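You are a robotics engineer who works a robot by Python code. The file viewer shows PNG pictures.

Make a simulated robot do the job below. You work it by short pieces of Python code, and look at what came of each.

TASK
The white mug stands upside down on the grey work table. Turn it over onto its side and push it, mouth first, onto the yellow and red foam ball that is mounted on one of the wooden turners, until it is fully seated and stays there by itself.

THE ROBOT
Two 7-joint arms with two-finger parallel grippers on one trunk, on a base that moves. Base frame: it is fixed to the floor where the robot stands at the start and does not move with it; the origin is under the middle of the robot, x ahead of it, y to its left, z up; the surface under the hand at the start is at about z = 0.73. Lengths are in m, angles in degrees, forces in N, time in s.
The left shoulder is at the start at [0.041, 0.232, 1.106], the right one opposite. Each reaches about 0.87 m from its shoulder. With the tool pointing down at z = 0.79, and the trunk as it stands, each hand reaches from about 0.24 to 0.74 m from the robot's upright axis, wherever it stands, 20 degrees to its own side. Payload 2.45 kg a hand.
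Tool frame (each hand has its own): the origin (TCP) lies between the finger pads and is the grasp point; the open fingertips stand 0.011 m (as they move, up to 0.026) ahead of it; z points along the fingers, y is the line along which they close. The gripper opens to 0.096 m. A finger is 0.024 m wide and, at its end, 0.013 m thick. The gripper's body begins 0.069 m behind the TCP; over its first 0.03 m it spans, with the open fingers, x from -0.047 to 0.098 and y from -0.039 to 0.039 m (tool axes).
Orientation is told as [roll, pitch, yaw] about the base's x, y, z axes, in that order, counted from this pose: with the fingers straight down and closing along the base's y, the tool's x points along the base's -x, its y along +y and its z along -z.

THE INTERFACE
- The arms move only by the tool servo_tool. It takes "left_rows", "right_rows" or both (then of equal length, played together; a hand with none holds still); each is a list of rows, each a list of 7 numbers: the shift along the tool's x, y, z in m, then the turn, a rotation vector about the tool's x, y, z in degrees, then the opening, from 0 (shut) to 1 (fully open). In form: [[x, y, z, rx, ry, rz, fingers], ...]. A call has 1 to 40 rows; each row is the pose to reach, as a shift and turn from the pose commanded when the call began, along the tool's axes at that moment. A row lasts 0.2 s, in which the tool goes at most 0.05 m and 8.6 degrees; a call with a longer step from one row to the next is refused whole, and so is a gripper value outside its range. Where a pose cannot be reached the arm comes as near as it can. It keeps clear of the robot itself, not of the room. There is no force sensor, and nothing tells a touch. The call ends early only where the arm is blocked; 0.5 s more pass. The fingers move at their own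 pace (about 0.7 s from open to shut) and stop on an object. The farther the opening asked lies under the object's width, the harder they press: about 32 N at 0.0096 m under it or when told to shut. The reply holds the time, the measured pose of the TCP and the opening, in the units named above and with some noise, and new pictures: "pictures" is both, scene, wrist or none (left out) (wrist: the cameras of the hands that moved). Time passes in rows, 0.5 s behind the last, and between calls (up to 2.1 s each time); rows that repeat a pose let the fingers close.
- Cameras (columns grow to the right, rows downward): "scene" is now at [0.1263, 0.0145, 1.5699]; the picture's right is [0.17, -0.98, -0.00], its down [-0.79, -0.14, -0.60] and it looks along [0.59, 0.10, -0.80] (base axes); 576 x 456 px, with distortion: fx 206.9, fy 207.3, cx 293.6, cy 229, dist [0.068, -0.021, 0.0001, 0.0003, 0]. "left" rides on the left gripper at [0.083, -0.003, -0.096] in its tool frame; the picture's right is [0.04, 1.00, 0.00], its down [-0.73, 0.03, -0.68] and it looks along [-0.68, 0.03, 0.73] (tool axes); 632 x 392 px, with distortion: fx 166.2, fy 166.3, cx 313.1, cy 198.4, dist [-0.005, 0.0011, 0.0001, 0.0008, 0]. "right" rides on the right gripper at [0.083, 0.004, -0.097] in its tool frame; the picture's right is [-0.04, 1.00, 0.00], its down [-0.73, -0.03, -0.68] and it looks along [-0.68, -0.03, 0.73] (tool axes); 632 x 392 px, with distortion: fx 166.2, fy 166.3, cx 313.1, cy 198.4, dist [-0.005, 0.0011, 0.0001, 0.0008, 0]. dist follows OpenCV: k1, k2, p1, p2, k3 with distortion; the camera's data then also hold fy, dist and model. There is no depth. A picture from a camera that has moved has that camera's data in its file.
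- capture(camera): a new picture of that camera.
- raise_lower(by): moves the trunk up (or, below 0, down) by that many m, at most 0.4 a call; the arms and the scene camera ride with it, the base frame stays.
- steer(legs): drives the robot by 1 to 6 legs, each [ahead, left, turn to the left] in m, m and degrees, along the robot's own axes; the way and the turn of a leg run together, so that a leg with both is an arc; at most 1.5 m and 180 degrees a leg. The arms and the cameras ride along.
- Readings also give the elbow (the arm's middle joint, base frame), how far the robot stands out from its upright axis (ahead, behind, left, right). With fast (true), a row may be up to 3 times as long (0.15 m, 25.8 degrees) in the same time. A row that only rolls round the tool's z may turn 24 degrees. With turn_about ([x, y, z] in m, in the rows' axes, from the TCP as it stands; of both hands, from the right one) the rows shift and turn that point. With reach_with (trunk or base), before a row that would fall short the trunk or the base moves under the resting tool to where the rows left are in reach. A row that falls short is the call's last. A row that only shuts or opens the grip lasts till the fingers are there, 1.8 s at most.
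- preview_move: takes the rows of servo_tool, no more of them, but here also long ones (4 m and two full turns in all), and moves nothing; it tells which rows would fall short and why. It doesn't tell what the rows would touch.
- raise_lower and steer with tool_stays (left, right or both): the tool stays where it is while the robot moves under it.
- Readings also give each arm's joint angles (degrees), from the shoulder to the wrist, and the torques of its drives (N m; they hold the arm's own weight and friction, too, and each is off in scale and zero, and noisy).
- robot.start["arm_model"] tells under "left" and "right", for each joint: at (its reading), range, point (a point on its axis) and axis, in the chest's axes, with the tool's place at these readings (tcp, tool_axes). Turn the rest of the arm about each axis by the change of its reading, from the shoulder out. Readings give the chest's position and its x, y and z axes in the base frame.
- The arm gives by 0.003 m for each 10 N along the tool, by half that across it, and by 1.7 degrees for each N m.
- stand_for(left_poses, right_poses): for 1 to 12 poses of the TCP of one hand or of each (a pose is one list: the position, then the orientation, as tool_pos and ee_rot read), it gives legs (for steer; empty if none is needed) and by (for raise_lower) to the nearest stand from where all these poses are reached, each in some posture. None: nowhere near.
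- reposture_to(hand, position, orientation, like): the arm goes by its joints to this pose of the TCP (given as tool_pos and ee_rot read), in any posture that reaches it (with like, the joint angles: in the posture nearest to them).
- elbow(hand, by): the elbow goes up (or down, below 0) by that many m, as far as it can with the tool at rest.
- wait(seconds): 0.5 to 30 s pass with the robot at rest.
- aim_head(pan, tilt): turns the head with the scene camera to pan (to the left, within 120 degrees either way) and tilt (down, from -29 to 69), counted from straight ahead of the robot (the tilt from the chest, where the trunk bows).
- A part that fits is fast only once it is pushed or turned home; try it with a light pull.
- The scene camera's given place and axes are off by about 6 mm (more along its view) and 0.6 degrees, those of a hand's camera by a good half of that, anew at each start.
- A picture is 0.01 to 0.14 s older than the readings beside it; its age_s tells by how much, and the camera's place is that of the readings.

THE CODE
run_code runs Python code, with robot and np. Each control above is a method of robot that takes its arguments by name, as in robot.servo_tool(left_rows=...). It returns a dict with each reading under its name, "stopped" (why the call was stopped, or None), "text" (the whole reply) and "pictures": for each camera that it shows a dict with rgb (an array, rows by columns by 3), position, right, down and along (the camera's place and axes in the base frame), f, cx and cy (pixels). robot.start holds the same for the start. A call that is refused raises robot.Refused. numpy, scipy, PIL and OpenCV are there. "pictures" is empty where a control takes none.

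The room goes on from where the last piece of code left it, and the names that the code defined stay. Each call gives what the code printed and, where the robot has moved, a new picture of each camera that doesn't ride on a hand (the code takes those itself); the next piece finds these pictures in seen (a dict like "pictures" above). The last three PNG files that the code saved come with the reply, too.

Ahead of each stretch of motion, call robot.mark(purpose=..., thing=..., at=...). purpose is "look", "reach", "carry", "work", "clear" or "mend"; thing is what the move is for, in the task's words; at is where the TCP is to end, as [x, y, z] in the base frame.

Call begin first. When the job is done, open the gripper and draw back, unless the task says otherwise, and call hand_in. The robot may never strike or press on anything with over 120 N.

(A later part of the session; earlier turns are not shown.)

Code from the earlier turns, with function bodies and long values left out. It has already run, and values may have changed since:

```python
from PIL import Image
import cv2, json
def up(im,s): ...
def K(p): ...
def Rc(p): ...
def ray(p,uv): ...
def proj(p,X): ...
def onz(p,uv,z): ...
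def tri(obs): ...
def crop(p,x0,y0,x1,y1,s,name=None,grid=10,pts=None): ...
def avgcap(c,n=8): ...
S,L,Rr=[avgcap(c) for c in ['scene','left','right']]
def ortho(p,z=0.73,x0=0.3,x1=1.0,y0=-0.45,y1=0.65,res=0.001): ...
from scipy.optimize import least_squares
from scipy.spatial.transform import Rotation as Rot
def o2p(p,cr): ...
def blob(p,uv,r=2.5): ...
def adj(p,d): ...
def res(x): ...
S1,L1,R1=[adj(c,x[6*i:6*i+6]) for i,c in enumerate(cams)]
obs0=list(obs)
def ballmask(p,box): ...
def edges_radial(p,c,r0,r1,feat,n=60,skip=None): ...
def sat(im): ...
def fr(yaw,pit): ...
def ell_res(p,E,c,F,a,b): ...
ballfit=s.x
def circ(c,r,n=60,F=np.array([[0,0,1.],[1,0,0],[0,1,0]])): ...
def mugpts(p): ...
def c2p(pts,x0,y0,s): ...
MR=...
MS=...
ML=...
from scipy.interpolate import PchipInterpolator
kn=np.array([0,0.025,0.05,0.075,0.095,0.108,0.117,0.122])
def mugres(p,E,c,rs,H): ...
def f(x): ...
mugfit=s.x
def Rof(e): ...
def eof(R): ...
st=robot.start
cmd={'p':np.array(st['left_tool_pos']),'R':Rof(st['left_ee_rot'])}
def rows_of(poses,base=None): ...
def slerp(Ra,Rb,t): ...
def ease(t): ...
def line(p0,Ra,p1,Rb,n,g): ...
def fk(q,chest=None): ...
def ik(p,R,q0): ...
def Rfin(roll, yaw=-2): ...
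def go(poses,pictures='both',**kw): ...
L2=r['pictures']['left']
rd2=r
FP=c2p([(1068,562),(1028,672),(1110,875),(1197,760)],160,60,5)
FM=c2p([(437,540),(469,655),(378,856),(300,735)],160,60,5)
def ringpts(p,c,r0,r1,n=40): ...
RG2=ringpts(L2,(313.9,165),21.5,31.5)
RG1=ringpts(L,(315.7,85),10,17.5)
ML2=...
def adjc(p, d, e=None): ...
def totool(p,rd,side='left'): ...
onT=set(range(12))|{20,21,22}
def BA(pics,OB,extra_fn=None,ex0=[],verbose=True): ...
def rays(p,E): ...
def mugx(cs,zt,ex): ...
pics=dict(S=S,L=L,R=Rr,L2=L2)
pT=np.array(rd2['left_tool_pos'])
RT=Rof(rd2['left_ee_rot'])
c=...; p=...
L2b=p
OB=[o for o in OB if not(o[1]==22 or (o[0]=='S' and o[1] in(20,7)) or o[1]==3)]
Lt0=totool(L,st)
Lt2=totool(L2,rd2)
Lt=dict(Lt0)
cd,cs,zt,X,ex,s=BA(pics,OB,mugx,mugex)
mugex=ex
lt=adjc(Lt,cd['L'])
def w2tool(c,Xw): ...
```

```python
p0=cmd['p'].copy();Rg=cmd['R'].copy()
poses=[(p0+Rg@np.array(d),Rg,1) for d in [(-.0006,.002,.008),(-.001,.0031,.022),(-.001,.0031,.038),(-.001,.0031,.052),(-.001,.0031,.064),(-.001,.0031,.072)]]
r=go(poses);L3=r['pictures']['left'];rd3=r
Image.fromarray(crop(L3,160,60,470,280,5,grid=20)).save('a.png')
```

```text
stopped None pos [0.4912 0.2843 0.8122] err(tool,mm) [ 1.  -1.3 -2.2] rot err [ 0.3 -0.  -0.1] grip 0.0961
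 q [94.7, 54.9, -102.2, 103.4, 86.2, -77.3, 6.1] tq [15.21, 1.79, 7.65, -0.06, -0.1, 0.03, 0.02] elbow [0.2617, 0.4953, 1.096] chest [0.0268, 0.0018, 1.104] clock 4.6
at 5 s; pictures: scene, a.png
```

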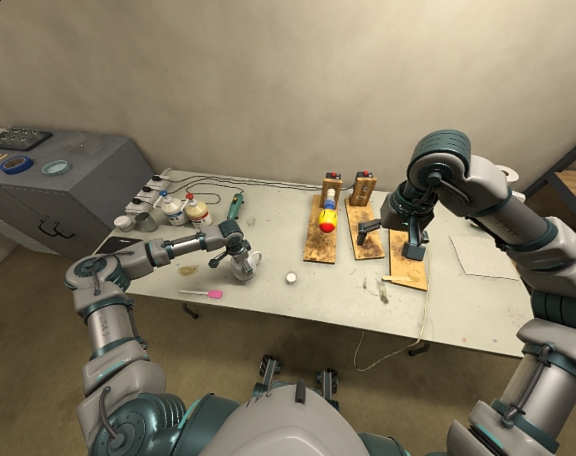

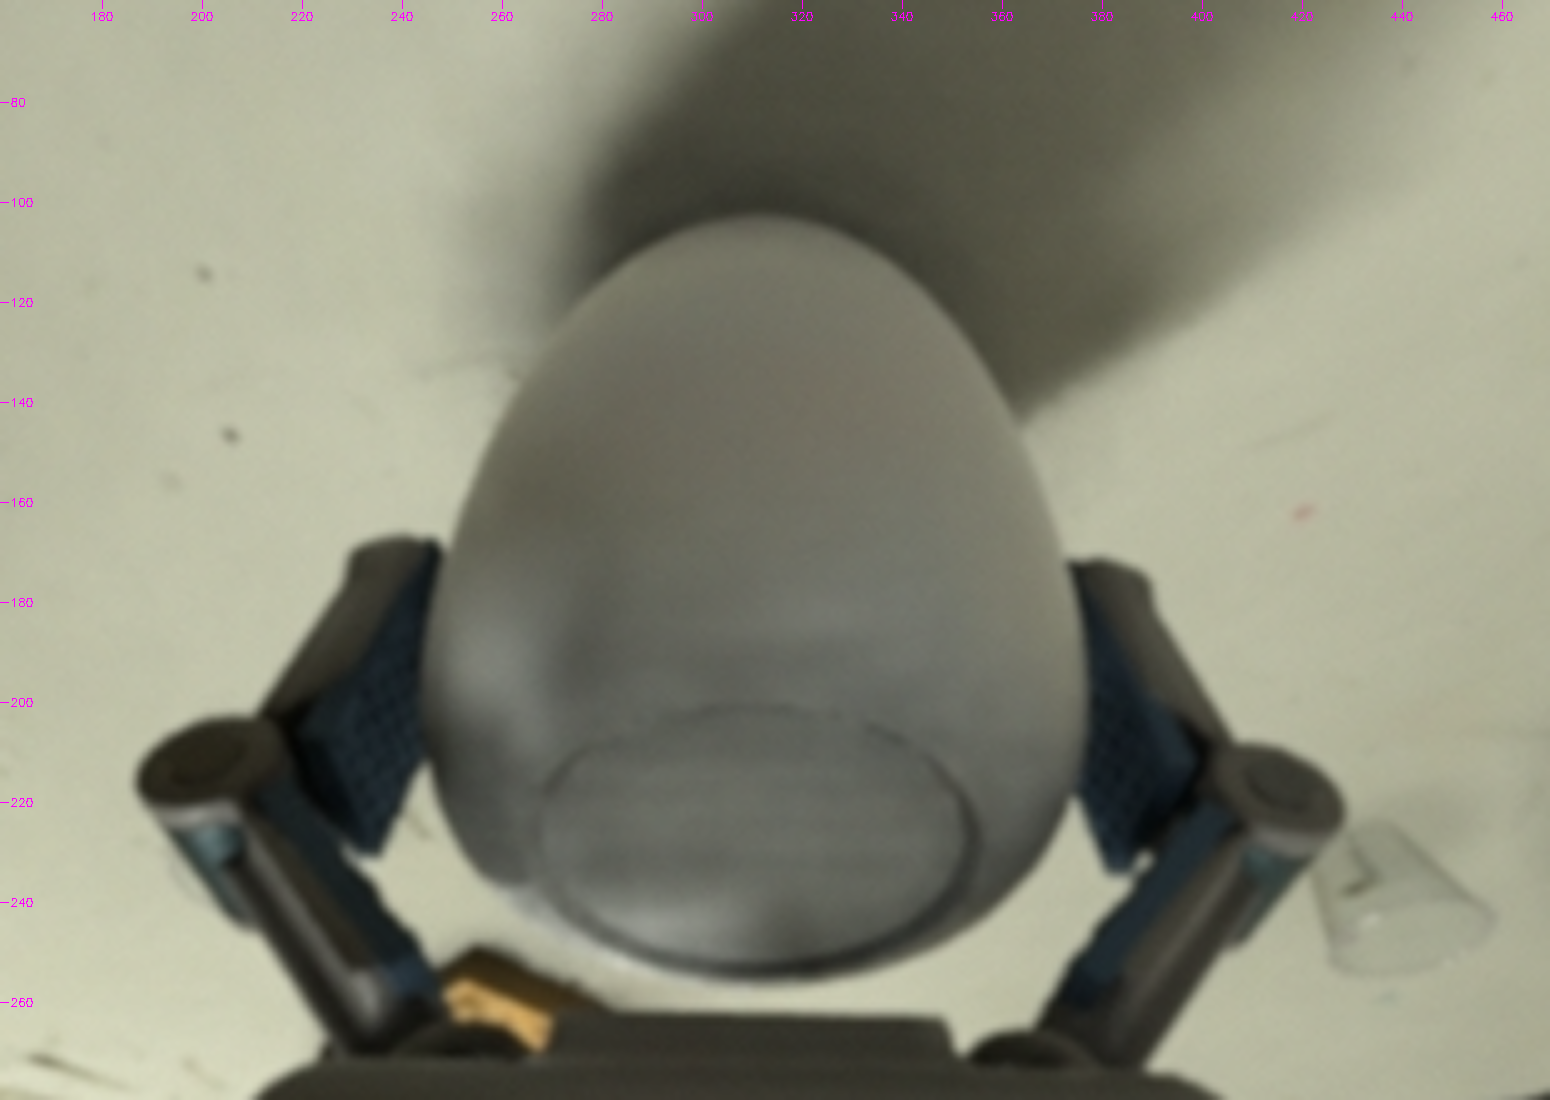

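```python
def tool2cam(p,R):
    q=dict(lt);q['position']=p+R@lt['position']
    for k in ['right','down','along']: q[k]=R@lt[k]
    return q
pg=cmd['p'].copy();Rf=Rfin(0,-0.5);pp=np.array([0.525,-0.031,0.897])
def bez(P,t):
    P=[np.array(a) for a in P]
    while len(P)>1: P=[a+(b-a)*t for a,b in zip(P,P[1:])]
    return P[0]
N=22
carry=[]
for t in np.arange(1,N+1)/N:
    s_=ease(t);u=np.clip((s_-0.06)/0.94,0,1)
    carry.append((bez([pg,pg+[0,0,.13],[0.47,0.05,0.93],pp],s_),slerp(Rg,Rf,u*u*(3-2*u)*.5+.5*u),0.7))
bc=np.array([0.699,-0.033,0.897])
ims=[]
for k,(p,R,g) in enumerate(carry):
    rim=p+R@circ([0,0,0.083],0.046).T.T.mean(0);low=(p+circ([0,0,0.07],0.046)@R.T)[:,2].min()
    c=tool2cam(p,R)
    print(k,p.round(3),eof(R).round(0),'low',low.round(3),'ball px',proj(c,bc)[0].round(0),'post',proj(c,[0.92,-0.036,0.897])[0].round(0),'step',(np.linalg.norm(p-(carry[k-1][0] if k else pg))).round(3),np.degrees(Rot.from_matrix((carry[k-1][1] if k else Rg).T@R).magnitude()).round(1))
print(robot.preview_move(left_rows=[[float(v) for v in x] for x in rows_of(carry)])['text'])
```

```text
0 [0.493 0.284 0.82 ] [  0.   0. -43.] low 0.75 ball px [257. 361.] post [326. 366.] step 0.01 0.0
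1 [0.493 0.282 0.831] [  0.   0. -43.] low 0.761 ball px [259. 353.] post [326. 360.] step 0.011 0.0
2 [0.492 0.279 0.843] [  2.  -1. -44.] low 0.771 ball px [265. 344.] post [330. 349.] step 0.013 2.0
3 [0.492 0.273 0.855] [  4.  -2. -45.] low 0.782 ball px [273. 334.] post [335. 337.] step 0.014 2.9
4 [0.491 0.264 0.867] [  7.  -3. -46.] low 0.791 ball px [281. 323.] post [340. 324.] step 0.015 3.7
5 [0.49  0.253 0.878] [ 11.  -4. -48.] low 0.8 ball px [290. 312.] post [346. 309.] step 0.016 4.5
6 [0.49  0.238 0.889] [ 16.  -6. -51.] low 0.808 ball px [299. 300.] post [351. 293.] step 0.018 5.3
7 [0.489 0.221 0.897] [ 22.  -7. -54.] low 0.815 ball px [307. 286.] post [356. 276.] step 0.019 6.1
8 [0.488 0.202 0.905] [ 28.  -8. -57.] low 0.821 ball px [314. 272.] post [359. 258.] step 0.021 6.7
9 [0.488 0.18  0.911] [ 34.  -9. -61.] low 0.827 ball px [320. 258.] post [361. 240.] step 0.022 7.1
10 [0.488 0.157 0.915] [ 41. -10. -65.] low 0.832 ball px [325. 242.] post [361. 222.] step 0.023 7.4
11 [0.489 0.133 0.917] [ 48. -10. -69.] low 0.837 ball px [327. 227.] post [359. 204.] step 0.024 7.5
12 [0.49  0.11  0.918] [ 55.  -9. -73.] low 0.841 ball px [328. 212.] post [355. 187.] step 0.024 7.4
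13 [0.492 0.086 0.918] [ 62.  -9. -76.] low 0.845 ball px [328. 197.] post [351. 171.] step 0.023 7.0
14 [0.495 0.064 0.917] [ 68.  -7. -79.] low 0.848 ball px [326. 183.] post [345. 156.] step 0.022 6.5
15 [0.498 0.044 0.915] [ 73.  -6. -82.] low 0.85 ball px [323. 170.] post [339. 142.] step 0.021 5.9
16 [0.502 0.025 0.912] [ 78.  -5. -85.] low 0.852 ball px [320. 158.] post [333. 130.] step 0.019 5.1
17 [0.507 0.009 0.909] [ 82.  -3. -87.] low 0.853 ball px [318. 148.] post [327. 119.] step 0.017 4.3
18 [ 0.512 -0.005  0.906] [ 85.  -2. -88.] low 0.853 ball px [315. 139.] post [322. 110.] step 0.015 3.5
19 [ 0.516 -0.016  0.902] [ 87.  -1. -89.] low 0.853 ball px [313. 131.] post [317. 102.] step 0.013 2.8
20 [ 0.521 -0.024  0.899] [ 89.  -1. -90.] low 0.852 ball px [312. 125.] post [314.  96.] step 0.01 2.1
21 [ 0.525 -0.031  0.897] [ 90.   0. -90.] low 0.851 ball px [311. 120.] post [312.  92.] step 0.008 1.5
every row is in reach
at 5 s; pictures: scene
```

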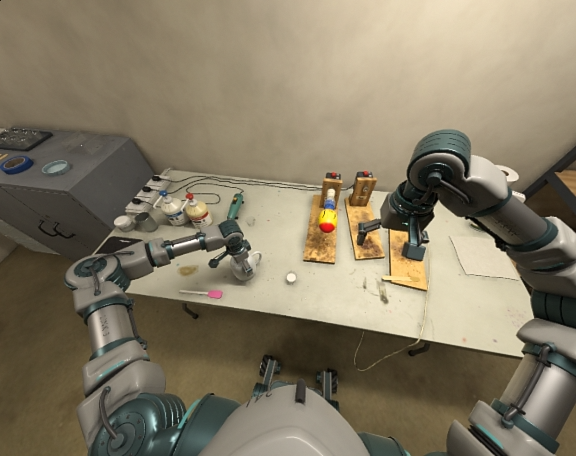

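```python
r=go([(cmd['p'],cmd['R'],0.7)],pictures='wrist');L4=r['pictures']['left'];rd4=r
assert r['left_grip_width']>0.085
robot.mark(purpose='carry',thing='white mug',at=[float(v) for v in pp])
r=go(carry);L5=r['pictures']['left'];rd5=r
S5=robot.capture(camera='scene')['pictures']['scene'];R5=robot.capture(camera='right')['pictures']['right']
Image.fromarray(np.vstack([crop(L4,200,60,430,270,4,grid=20),crop(L5,200,60,430,270,4,grid=20)])).save('a.png')
Image.fromarray(up(L5['rgb'],2)).save('b.png')
Image.fromarray(np.hstack([crop(S5,280,165,370,315,7),crop(R5,310,110,410,260,7)])).save('c.png')
```

```text
stopped None pos [0.4909 0.2828 0.8115] err(tool,mm) [ 0.2 -2.6 -1.5] rot err [ 0.3 -0.  -0.1] grip 0.0938
 q [94.7, 54.9, -102.2, 103.4, 86.3, -77.4, 6.1] tq [14.56, 1.24, 7.57, 0.1, 0.37, 0.12, -0.06] elbow [0.2617, 0.4953, 1.096] chest [0.0267, 0.002, 1.104] clock 5.4
stopped None pos [ 0.5245 -0.0328  0.8995] err(tool,mm) [-1.8  2.5 -0.5] rot err [-0.  -0.3  0.2] grip 0.0669
 q [97.6, 0.4, -129.2, 109.9, 0.6, -108.0, 39.2] tq [15.7, 1.64, 5.89, -0.4, -0.98, -0.85, -0.03] elbow [0.3848, 0.2118, 1.101] chest [0.0263, -0.0014, 1.1071] clock 10.8
at 11 s; pictures: scene, a.png, b.png, c.png
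```

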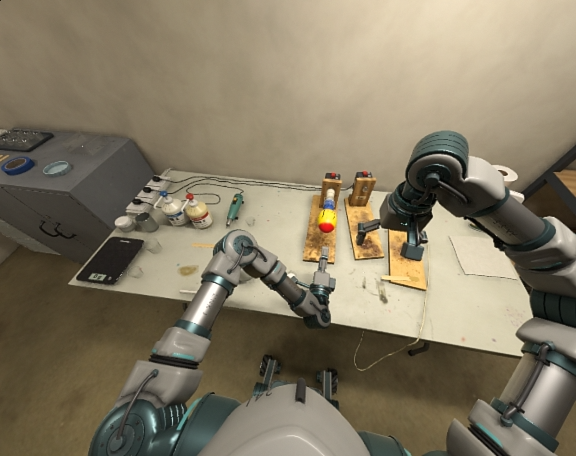

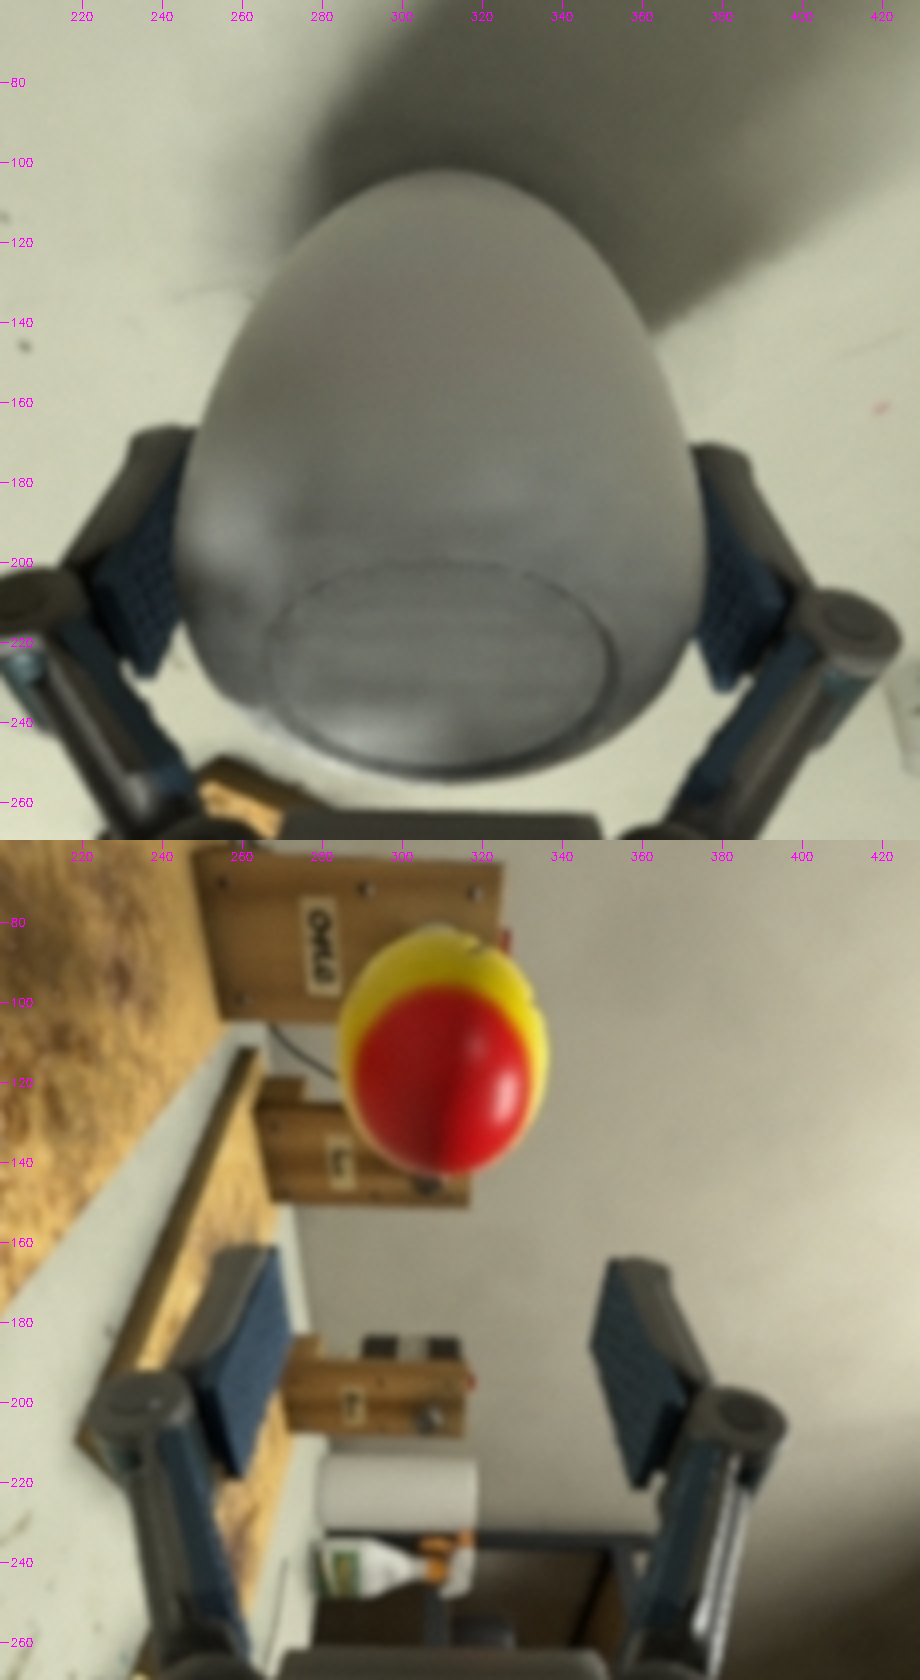

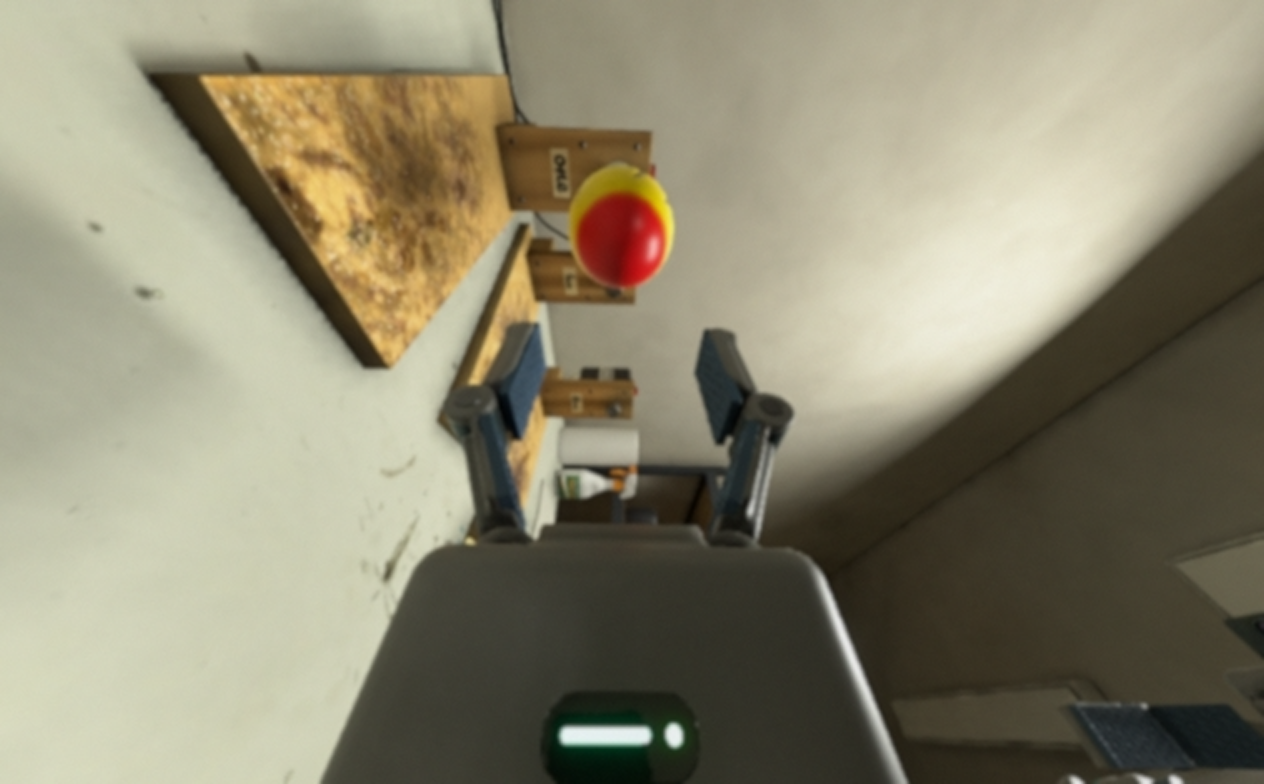

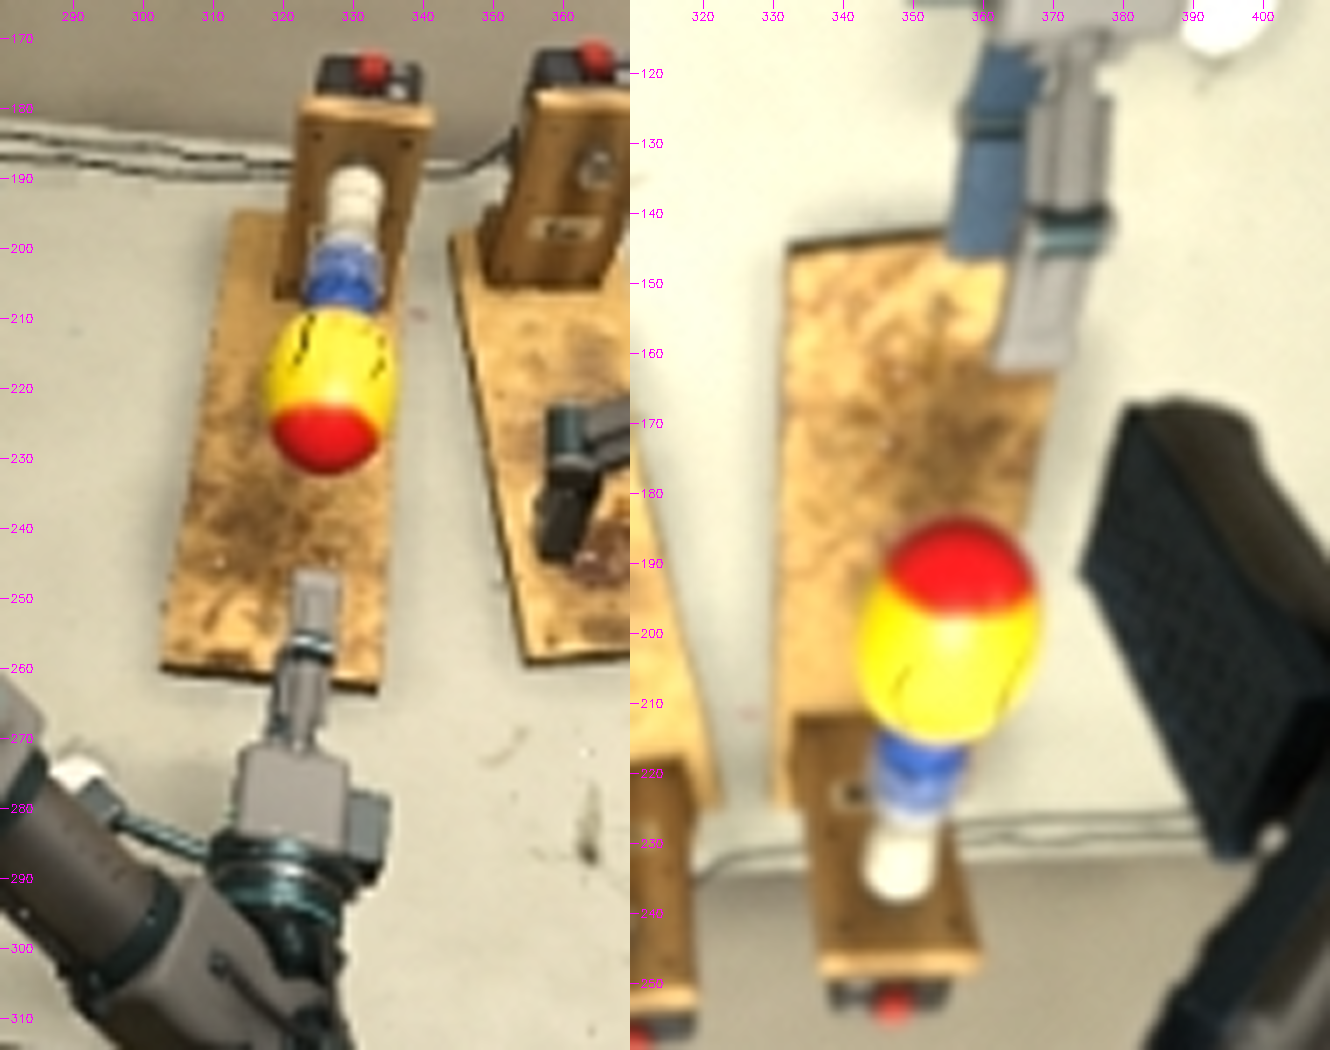

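```python
Image.fromarray(up(R5['rgb'],2)).save('a.png')
Image.fromarray(np.hstack([crop(Rr,420,50,560,160,6),crop(R5,420,50,560,160,6)])).save('b.png')
Image.fromarray(np.hstack([crop(S,200,225,300,305,8),crop(S5,200,225,300,305,8)])).save('c.png')
print(rd4['text'])
```

```text
clock: 5.4
left_tool_pos: [0.4909, 0.2828, 0.8115]
left_ee_rot: [-0.3, 0.0, -42.9]
left_grip_width: 0.0938
left_joint angles: [94.7, 54.9, -102.2, 103.4, 86.3, -77.4, 6.1]
left_joint torques: [14.56, 1.24, 7.57, 0.1, 0.37, 0.12, -0.06]
left_elbow: [0.2617, 0.4953, 1.096]
right_tool_pos: [0.4278, -0.1453, 1.172]
right_ee_rot: [-0.1, 0.1, 0.0]
right_grip_width: 0.0957
right_joint angles: [120.0, 34.8, -73.7, 97.9, -63.9, 115.5, -108.0]
right_joint torques: [15.03, -0.47, 4.15, -3.2, 0.07, 0.21, -0.05]
right_elbow: [0.3099, -0.4029, 1.2353]
left joints allow a turn about the tool's z of: [170.0, -160.0]
trunk travel left (down, up): [-0.275, 0.292]
robot x, y, heading: [0.0009, 0.0017, -0.1]
stands out: [0.546, 0.305, 0.571, 0.478]
chest position: [0.0267, 0.002, 1.104]
chest axes: [[0.9944, -0.0001, -0.1057], [0.0, 1.0, -0.001], [0.1057, 0.001, 0.9944]]
head pan, tilt: [10.0, 52.9]
at 11 s; pictures: a.png, b.png, c.png
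```

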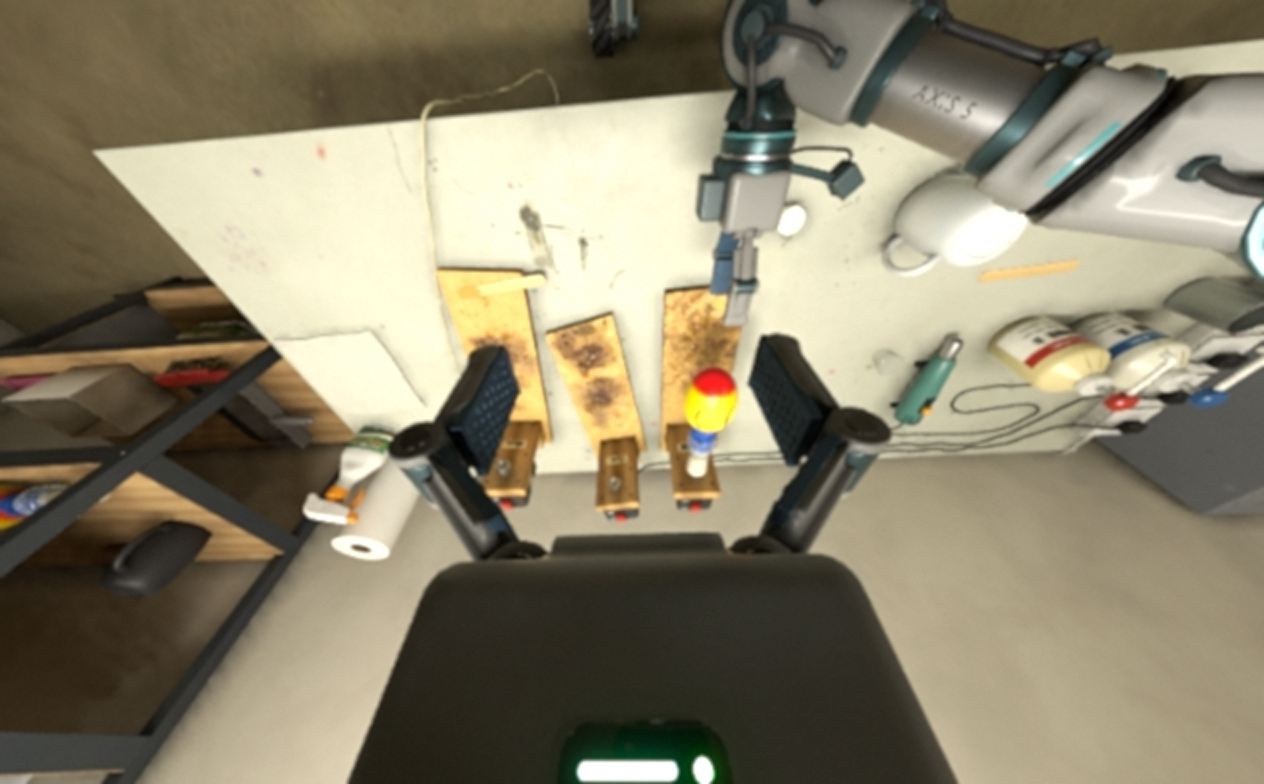

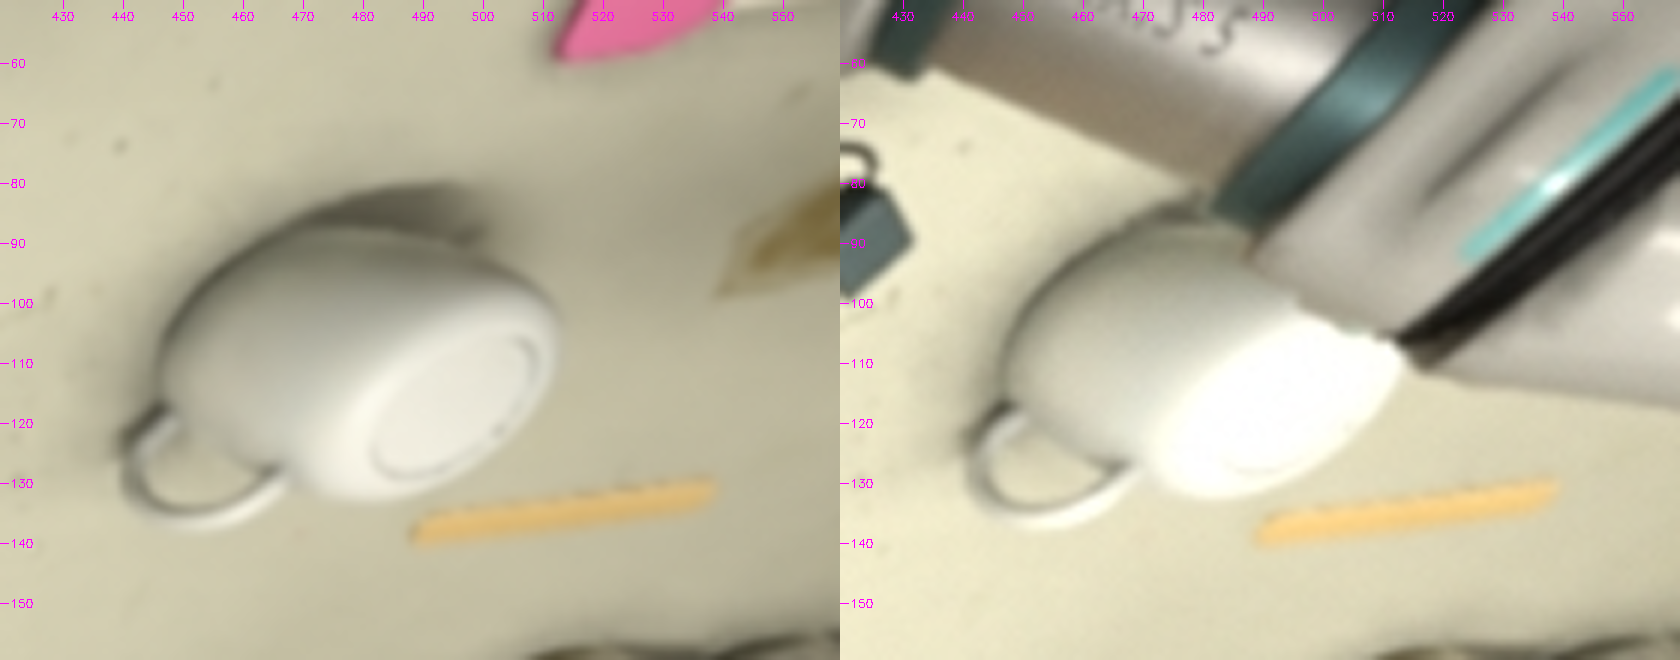

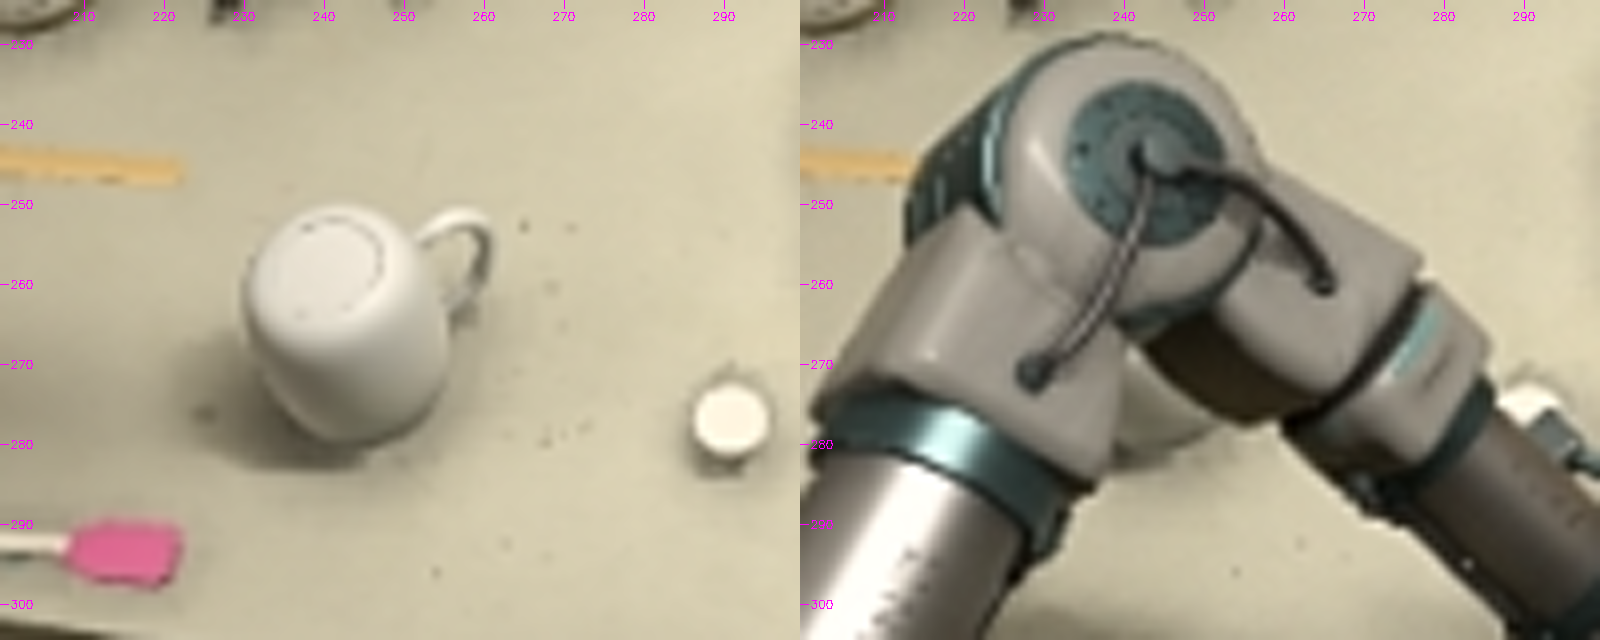

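```python
print(L3['age_s'],L4['age_s'],L3['position'],L4['position'])
def shift(a,b,box):
    x0,y0,x1,y1=box;A=a['rgb'].astype(np.float32).mean(2);B=b['rgb'].astype(np.float32).mean(2)
    w=np.array([[1,0,x0],[0,1,y0]],np.float32)
    cc,w=cv2.findTransformECC(A[y0:y1,x0:x1].copy(),B,w,cv2.MOTION_TRANSLATION,(3,100,1e-6),None,1);return (w[:,2]-[x0,y0]).round(2),round(cc,3)
for n,b in [('spot',(198,138,214,154)),('pink',(412,154,428,170)),('ringR',(340,205,360,245)),('mugtop',(285,96,335,120)),('mugbot',(280,245,340,260)),('tipL',(224,162,243,182)),('tipR',(378,166,396,186)),('knL',(182,198,215,226)),('knR',(405,202,434,232)),('board',(250,244,272,262))]:
    print(n,shift(L3,L4,b))
for n,b in [('spot',(434,68,446,80)),('stick',(484,133,498,144)),('stickR',(528,126,544,138)),('handle',(436,114,466,141)),('mugL',(442,90,462,116)),('gun',(465,160,485,185))]:
    print(n,shift(Rr,R5,b))
Image.fromarray(np.vstack([np.hstack([crop(q,180,150,280,275,7),crop(q,340,150,440,275,7)]) for q in (L3,L4)])).save('a.png')
```

```text
0.049 0.046 [0.4295 0.3378 0.9089] [0.4298 0.3375 0.9089]
spot (array([ 0.08, -0.51]), 0.988)
pink (array([-0.26, -0.41]), 0.96)
ringR (array([-1.06, -1.02]), 0.985)
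mugtop (array([-0.78, -0.51]), 0.999)
mugbot (array([-0.42, -0.93]), 0.997)
tipL (array([ 2.56, -0.9 ]), 0.999)
tipR (array([-2.33, -1.05]), 0.999)
knL (array([ 3.73, -1.7 ]), 0.998)
knR (array([-3.45, -1.8 ]), 0.996)
board (array([ 0.31, -0.39]), 0.997)
spot (array([0.61, 0.29]), 0.944)
stick (array([ 0.86, -0.14]), 0.911)
stickR (array([ 1.05, -0.13]), 0.882)
handle (array([ 0.95, -0.6 ]), 0.979)
mugL (array([ 1.  , -0.74]), 0.992)
gun (array([0.48, 0.03]), 0.996)
at 11 s; pictures: a.png
```

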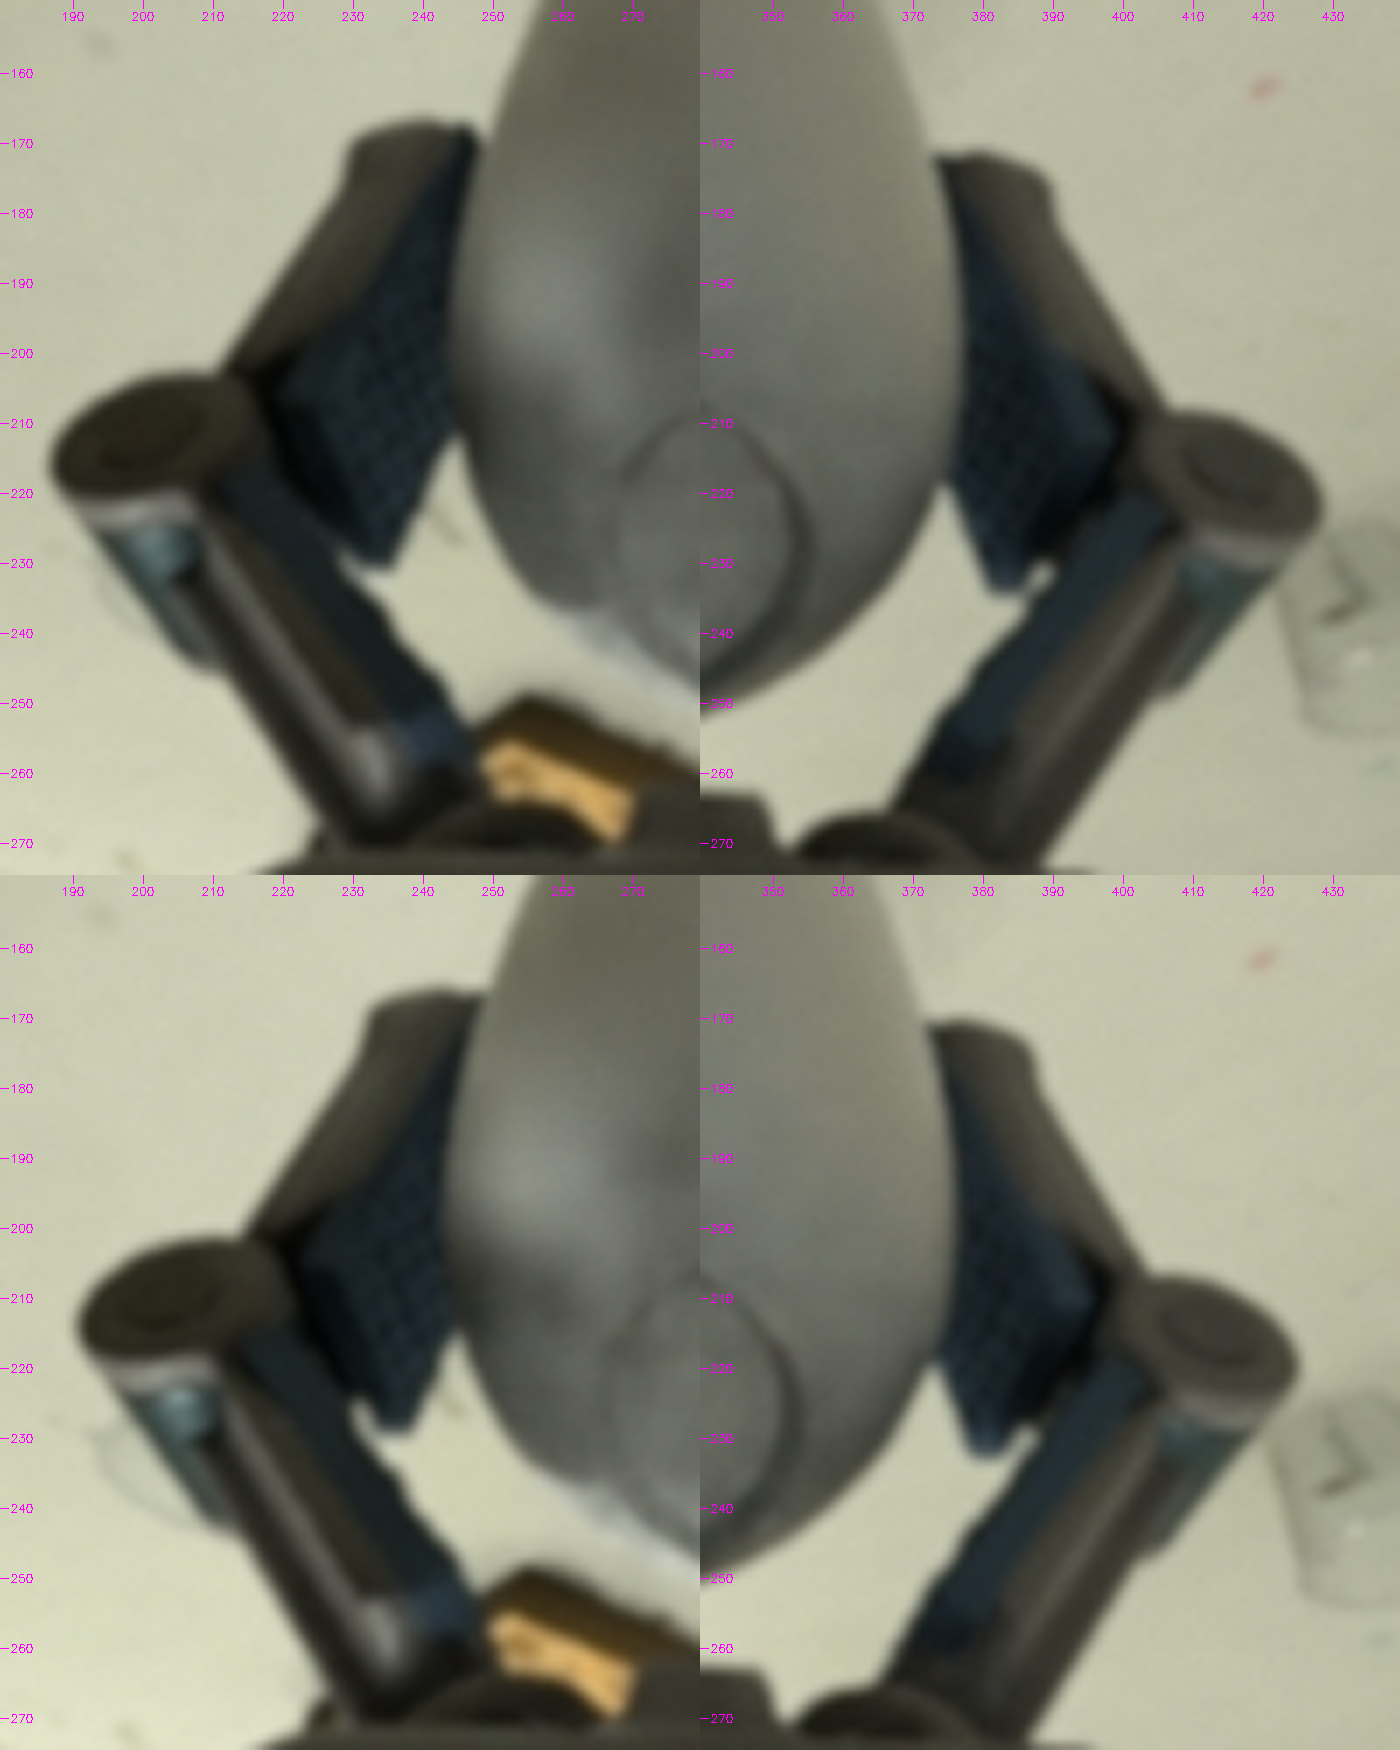

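```python
def refine_edges(p,pts,nrm,w=2.0):
    im=p['rgb'].astype(np.float32);out=[]
    for q,n in zip(pts,nrm):
        ts=np.arange(-w-1,w+1.01,0.1);P=q+ts[:,None]*n
        v=cv2.remap(im,P[:,0].astype(np.float32)[None],P[:,1].astype(np.float32)[None],cv2.INTER_CUBIC)[0]
        g=np.linalg.norm(v[10:]-v[:-10],axis=1);tt=ts[5:-5];m=abs(tt)<=w;g=g[m];tt=tt[m];k=np.argmax(g)
        if 0<k<len(g)-1:
            sel=(g>0.7*g[k])&(abs(tt-tt[k])<1.2);out.append(q+n*np.sum(tt[sel]*(g[sel]-.7*g[k]))/np.sum(g[sel]-.7*g[k]))
    return np.array(out)
def ell_sil(p,c,F,a,b,n=60):
    s_=np.array([a,b,b]);o=F@(p['position']-c)/s_;D=np.linalg.norm(o);u=o/D;e1=np.cross(u,[0.1,0.2,1]);e1/=np.linalg.norm(e1);e2=np.cross(u,e1)
    t=np.linspace(0,2*np.pi,n,endpoint=False);Q=u/D+np.sqrt(1-1/D**2)*(np.cos(t)[:,None]*e1+np.sin(t)[:,None]*e2)
    return proj(p,(Q*s_)@F+c)
def normals(P):
    t=np.roll(P,-1,0)-np.roll(P,1,0);t/=np.linalg.norm(t,axis=1)[:,None];return np.c_[t[:,1],-t[:,0]]
L5=avgcap('left',6);S5=avgcap('scene',6);R5=avgcap('right',6)
E5=edges_radial(L5,(310.3,112.5),22,36,sat,n=48);e=cv2.fitEllipse(E5.astype(np.float32));print(e)
EP=np.array([[e[0][0]+e[1][0]/2*np.cos(t)*np.cos(np.radians(e[2]))-e[1][1]/2*np.sin(t)*np.sin(np.radians(e[2])),e[0][1]+e[1][0]/2*np.cos(t)*np.sin(np.radians(e[2]))+e[1][1]/2*np.sin(t)*np.cos(np.radians(e[2]))] for t in np.linspace(0,2*np.pi,48,endpoint=False)])
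EB={'L5':refine_edges(L5,EP,normals(EP),2)}
for n,p,c in [('S',S,S1),('L',L,L1),('R',Rr,R1)]:
    P=ell_sil(c,ballfit[:3],fr(*ballfit[3:5]),*ballfit[5:],40);EB[n]=refine_edges(p,P,normals(P),1.5)
a=crop(S,300,165,360,245,10,pts=[((0,255,255),EB['S'])]);b=crop(L,160,150,230,230,10,pts=[((0,255,255),EB['L'])]);c=crop(Rr,325,178,385,258,10,pts=[((0,255,255),EB['R'])])
Image.fromarray(np.hstack([a,b,c])).save('c.png')
crop(L5,235,50,350,160,10,'a.png',pts=[((0,255,255),EB['L5'])])
crop(L5,30,20,280,200,6,'b.png');
```

```text
left [5.55111512e-17 0.00000000e+00 0.00000000e+00]
scene [0. 0. 0.]
right [0.00000000e+00 0.00000000e+00 2.22044605e-16]
((309.9701232910156, 113.11785125732422), (49.56513977050781, 58.520660400390625), 177.17897033691406)
at 11 s; pictures: c.png, a.png, b.png
```

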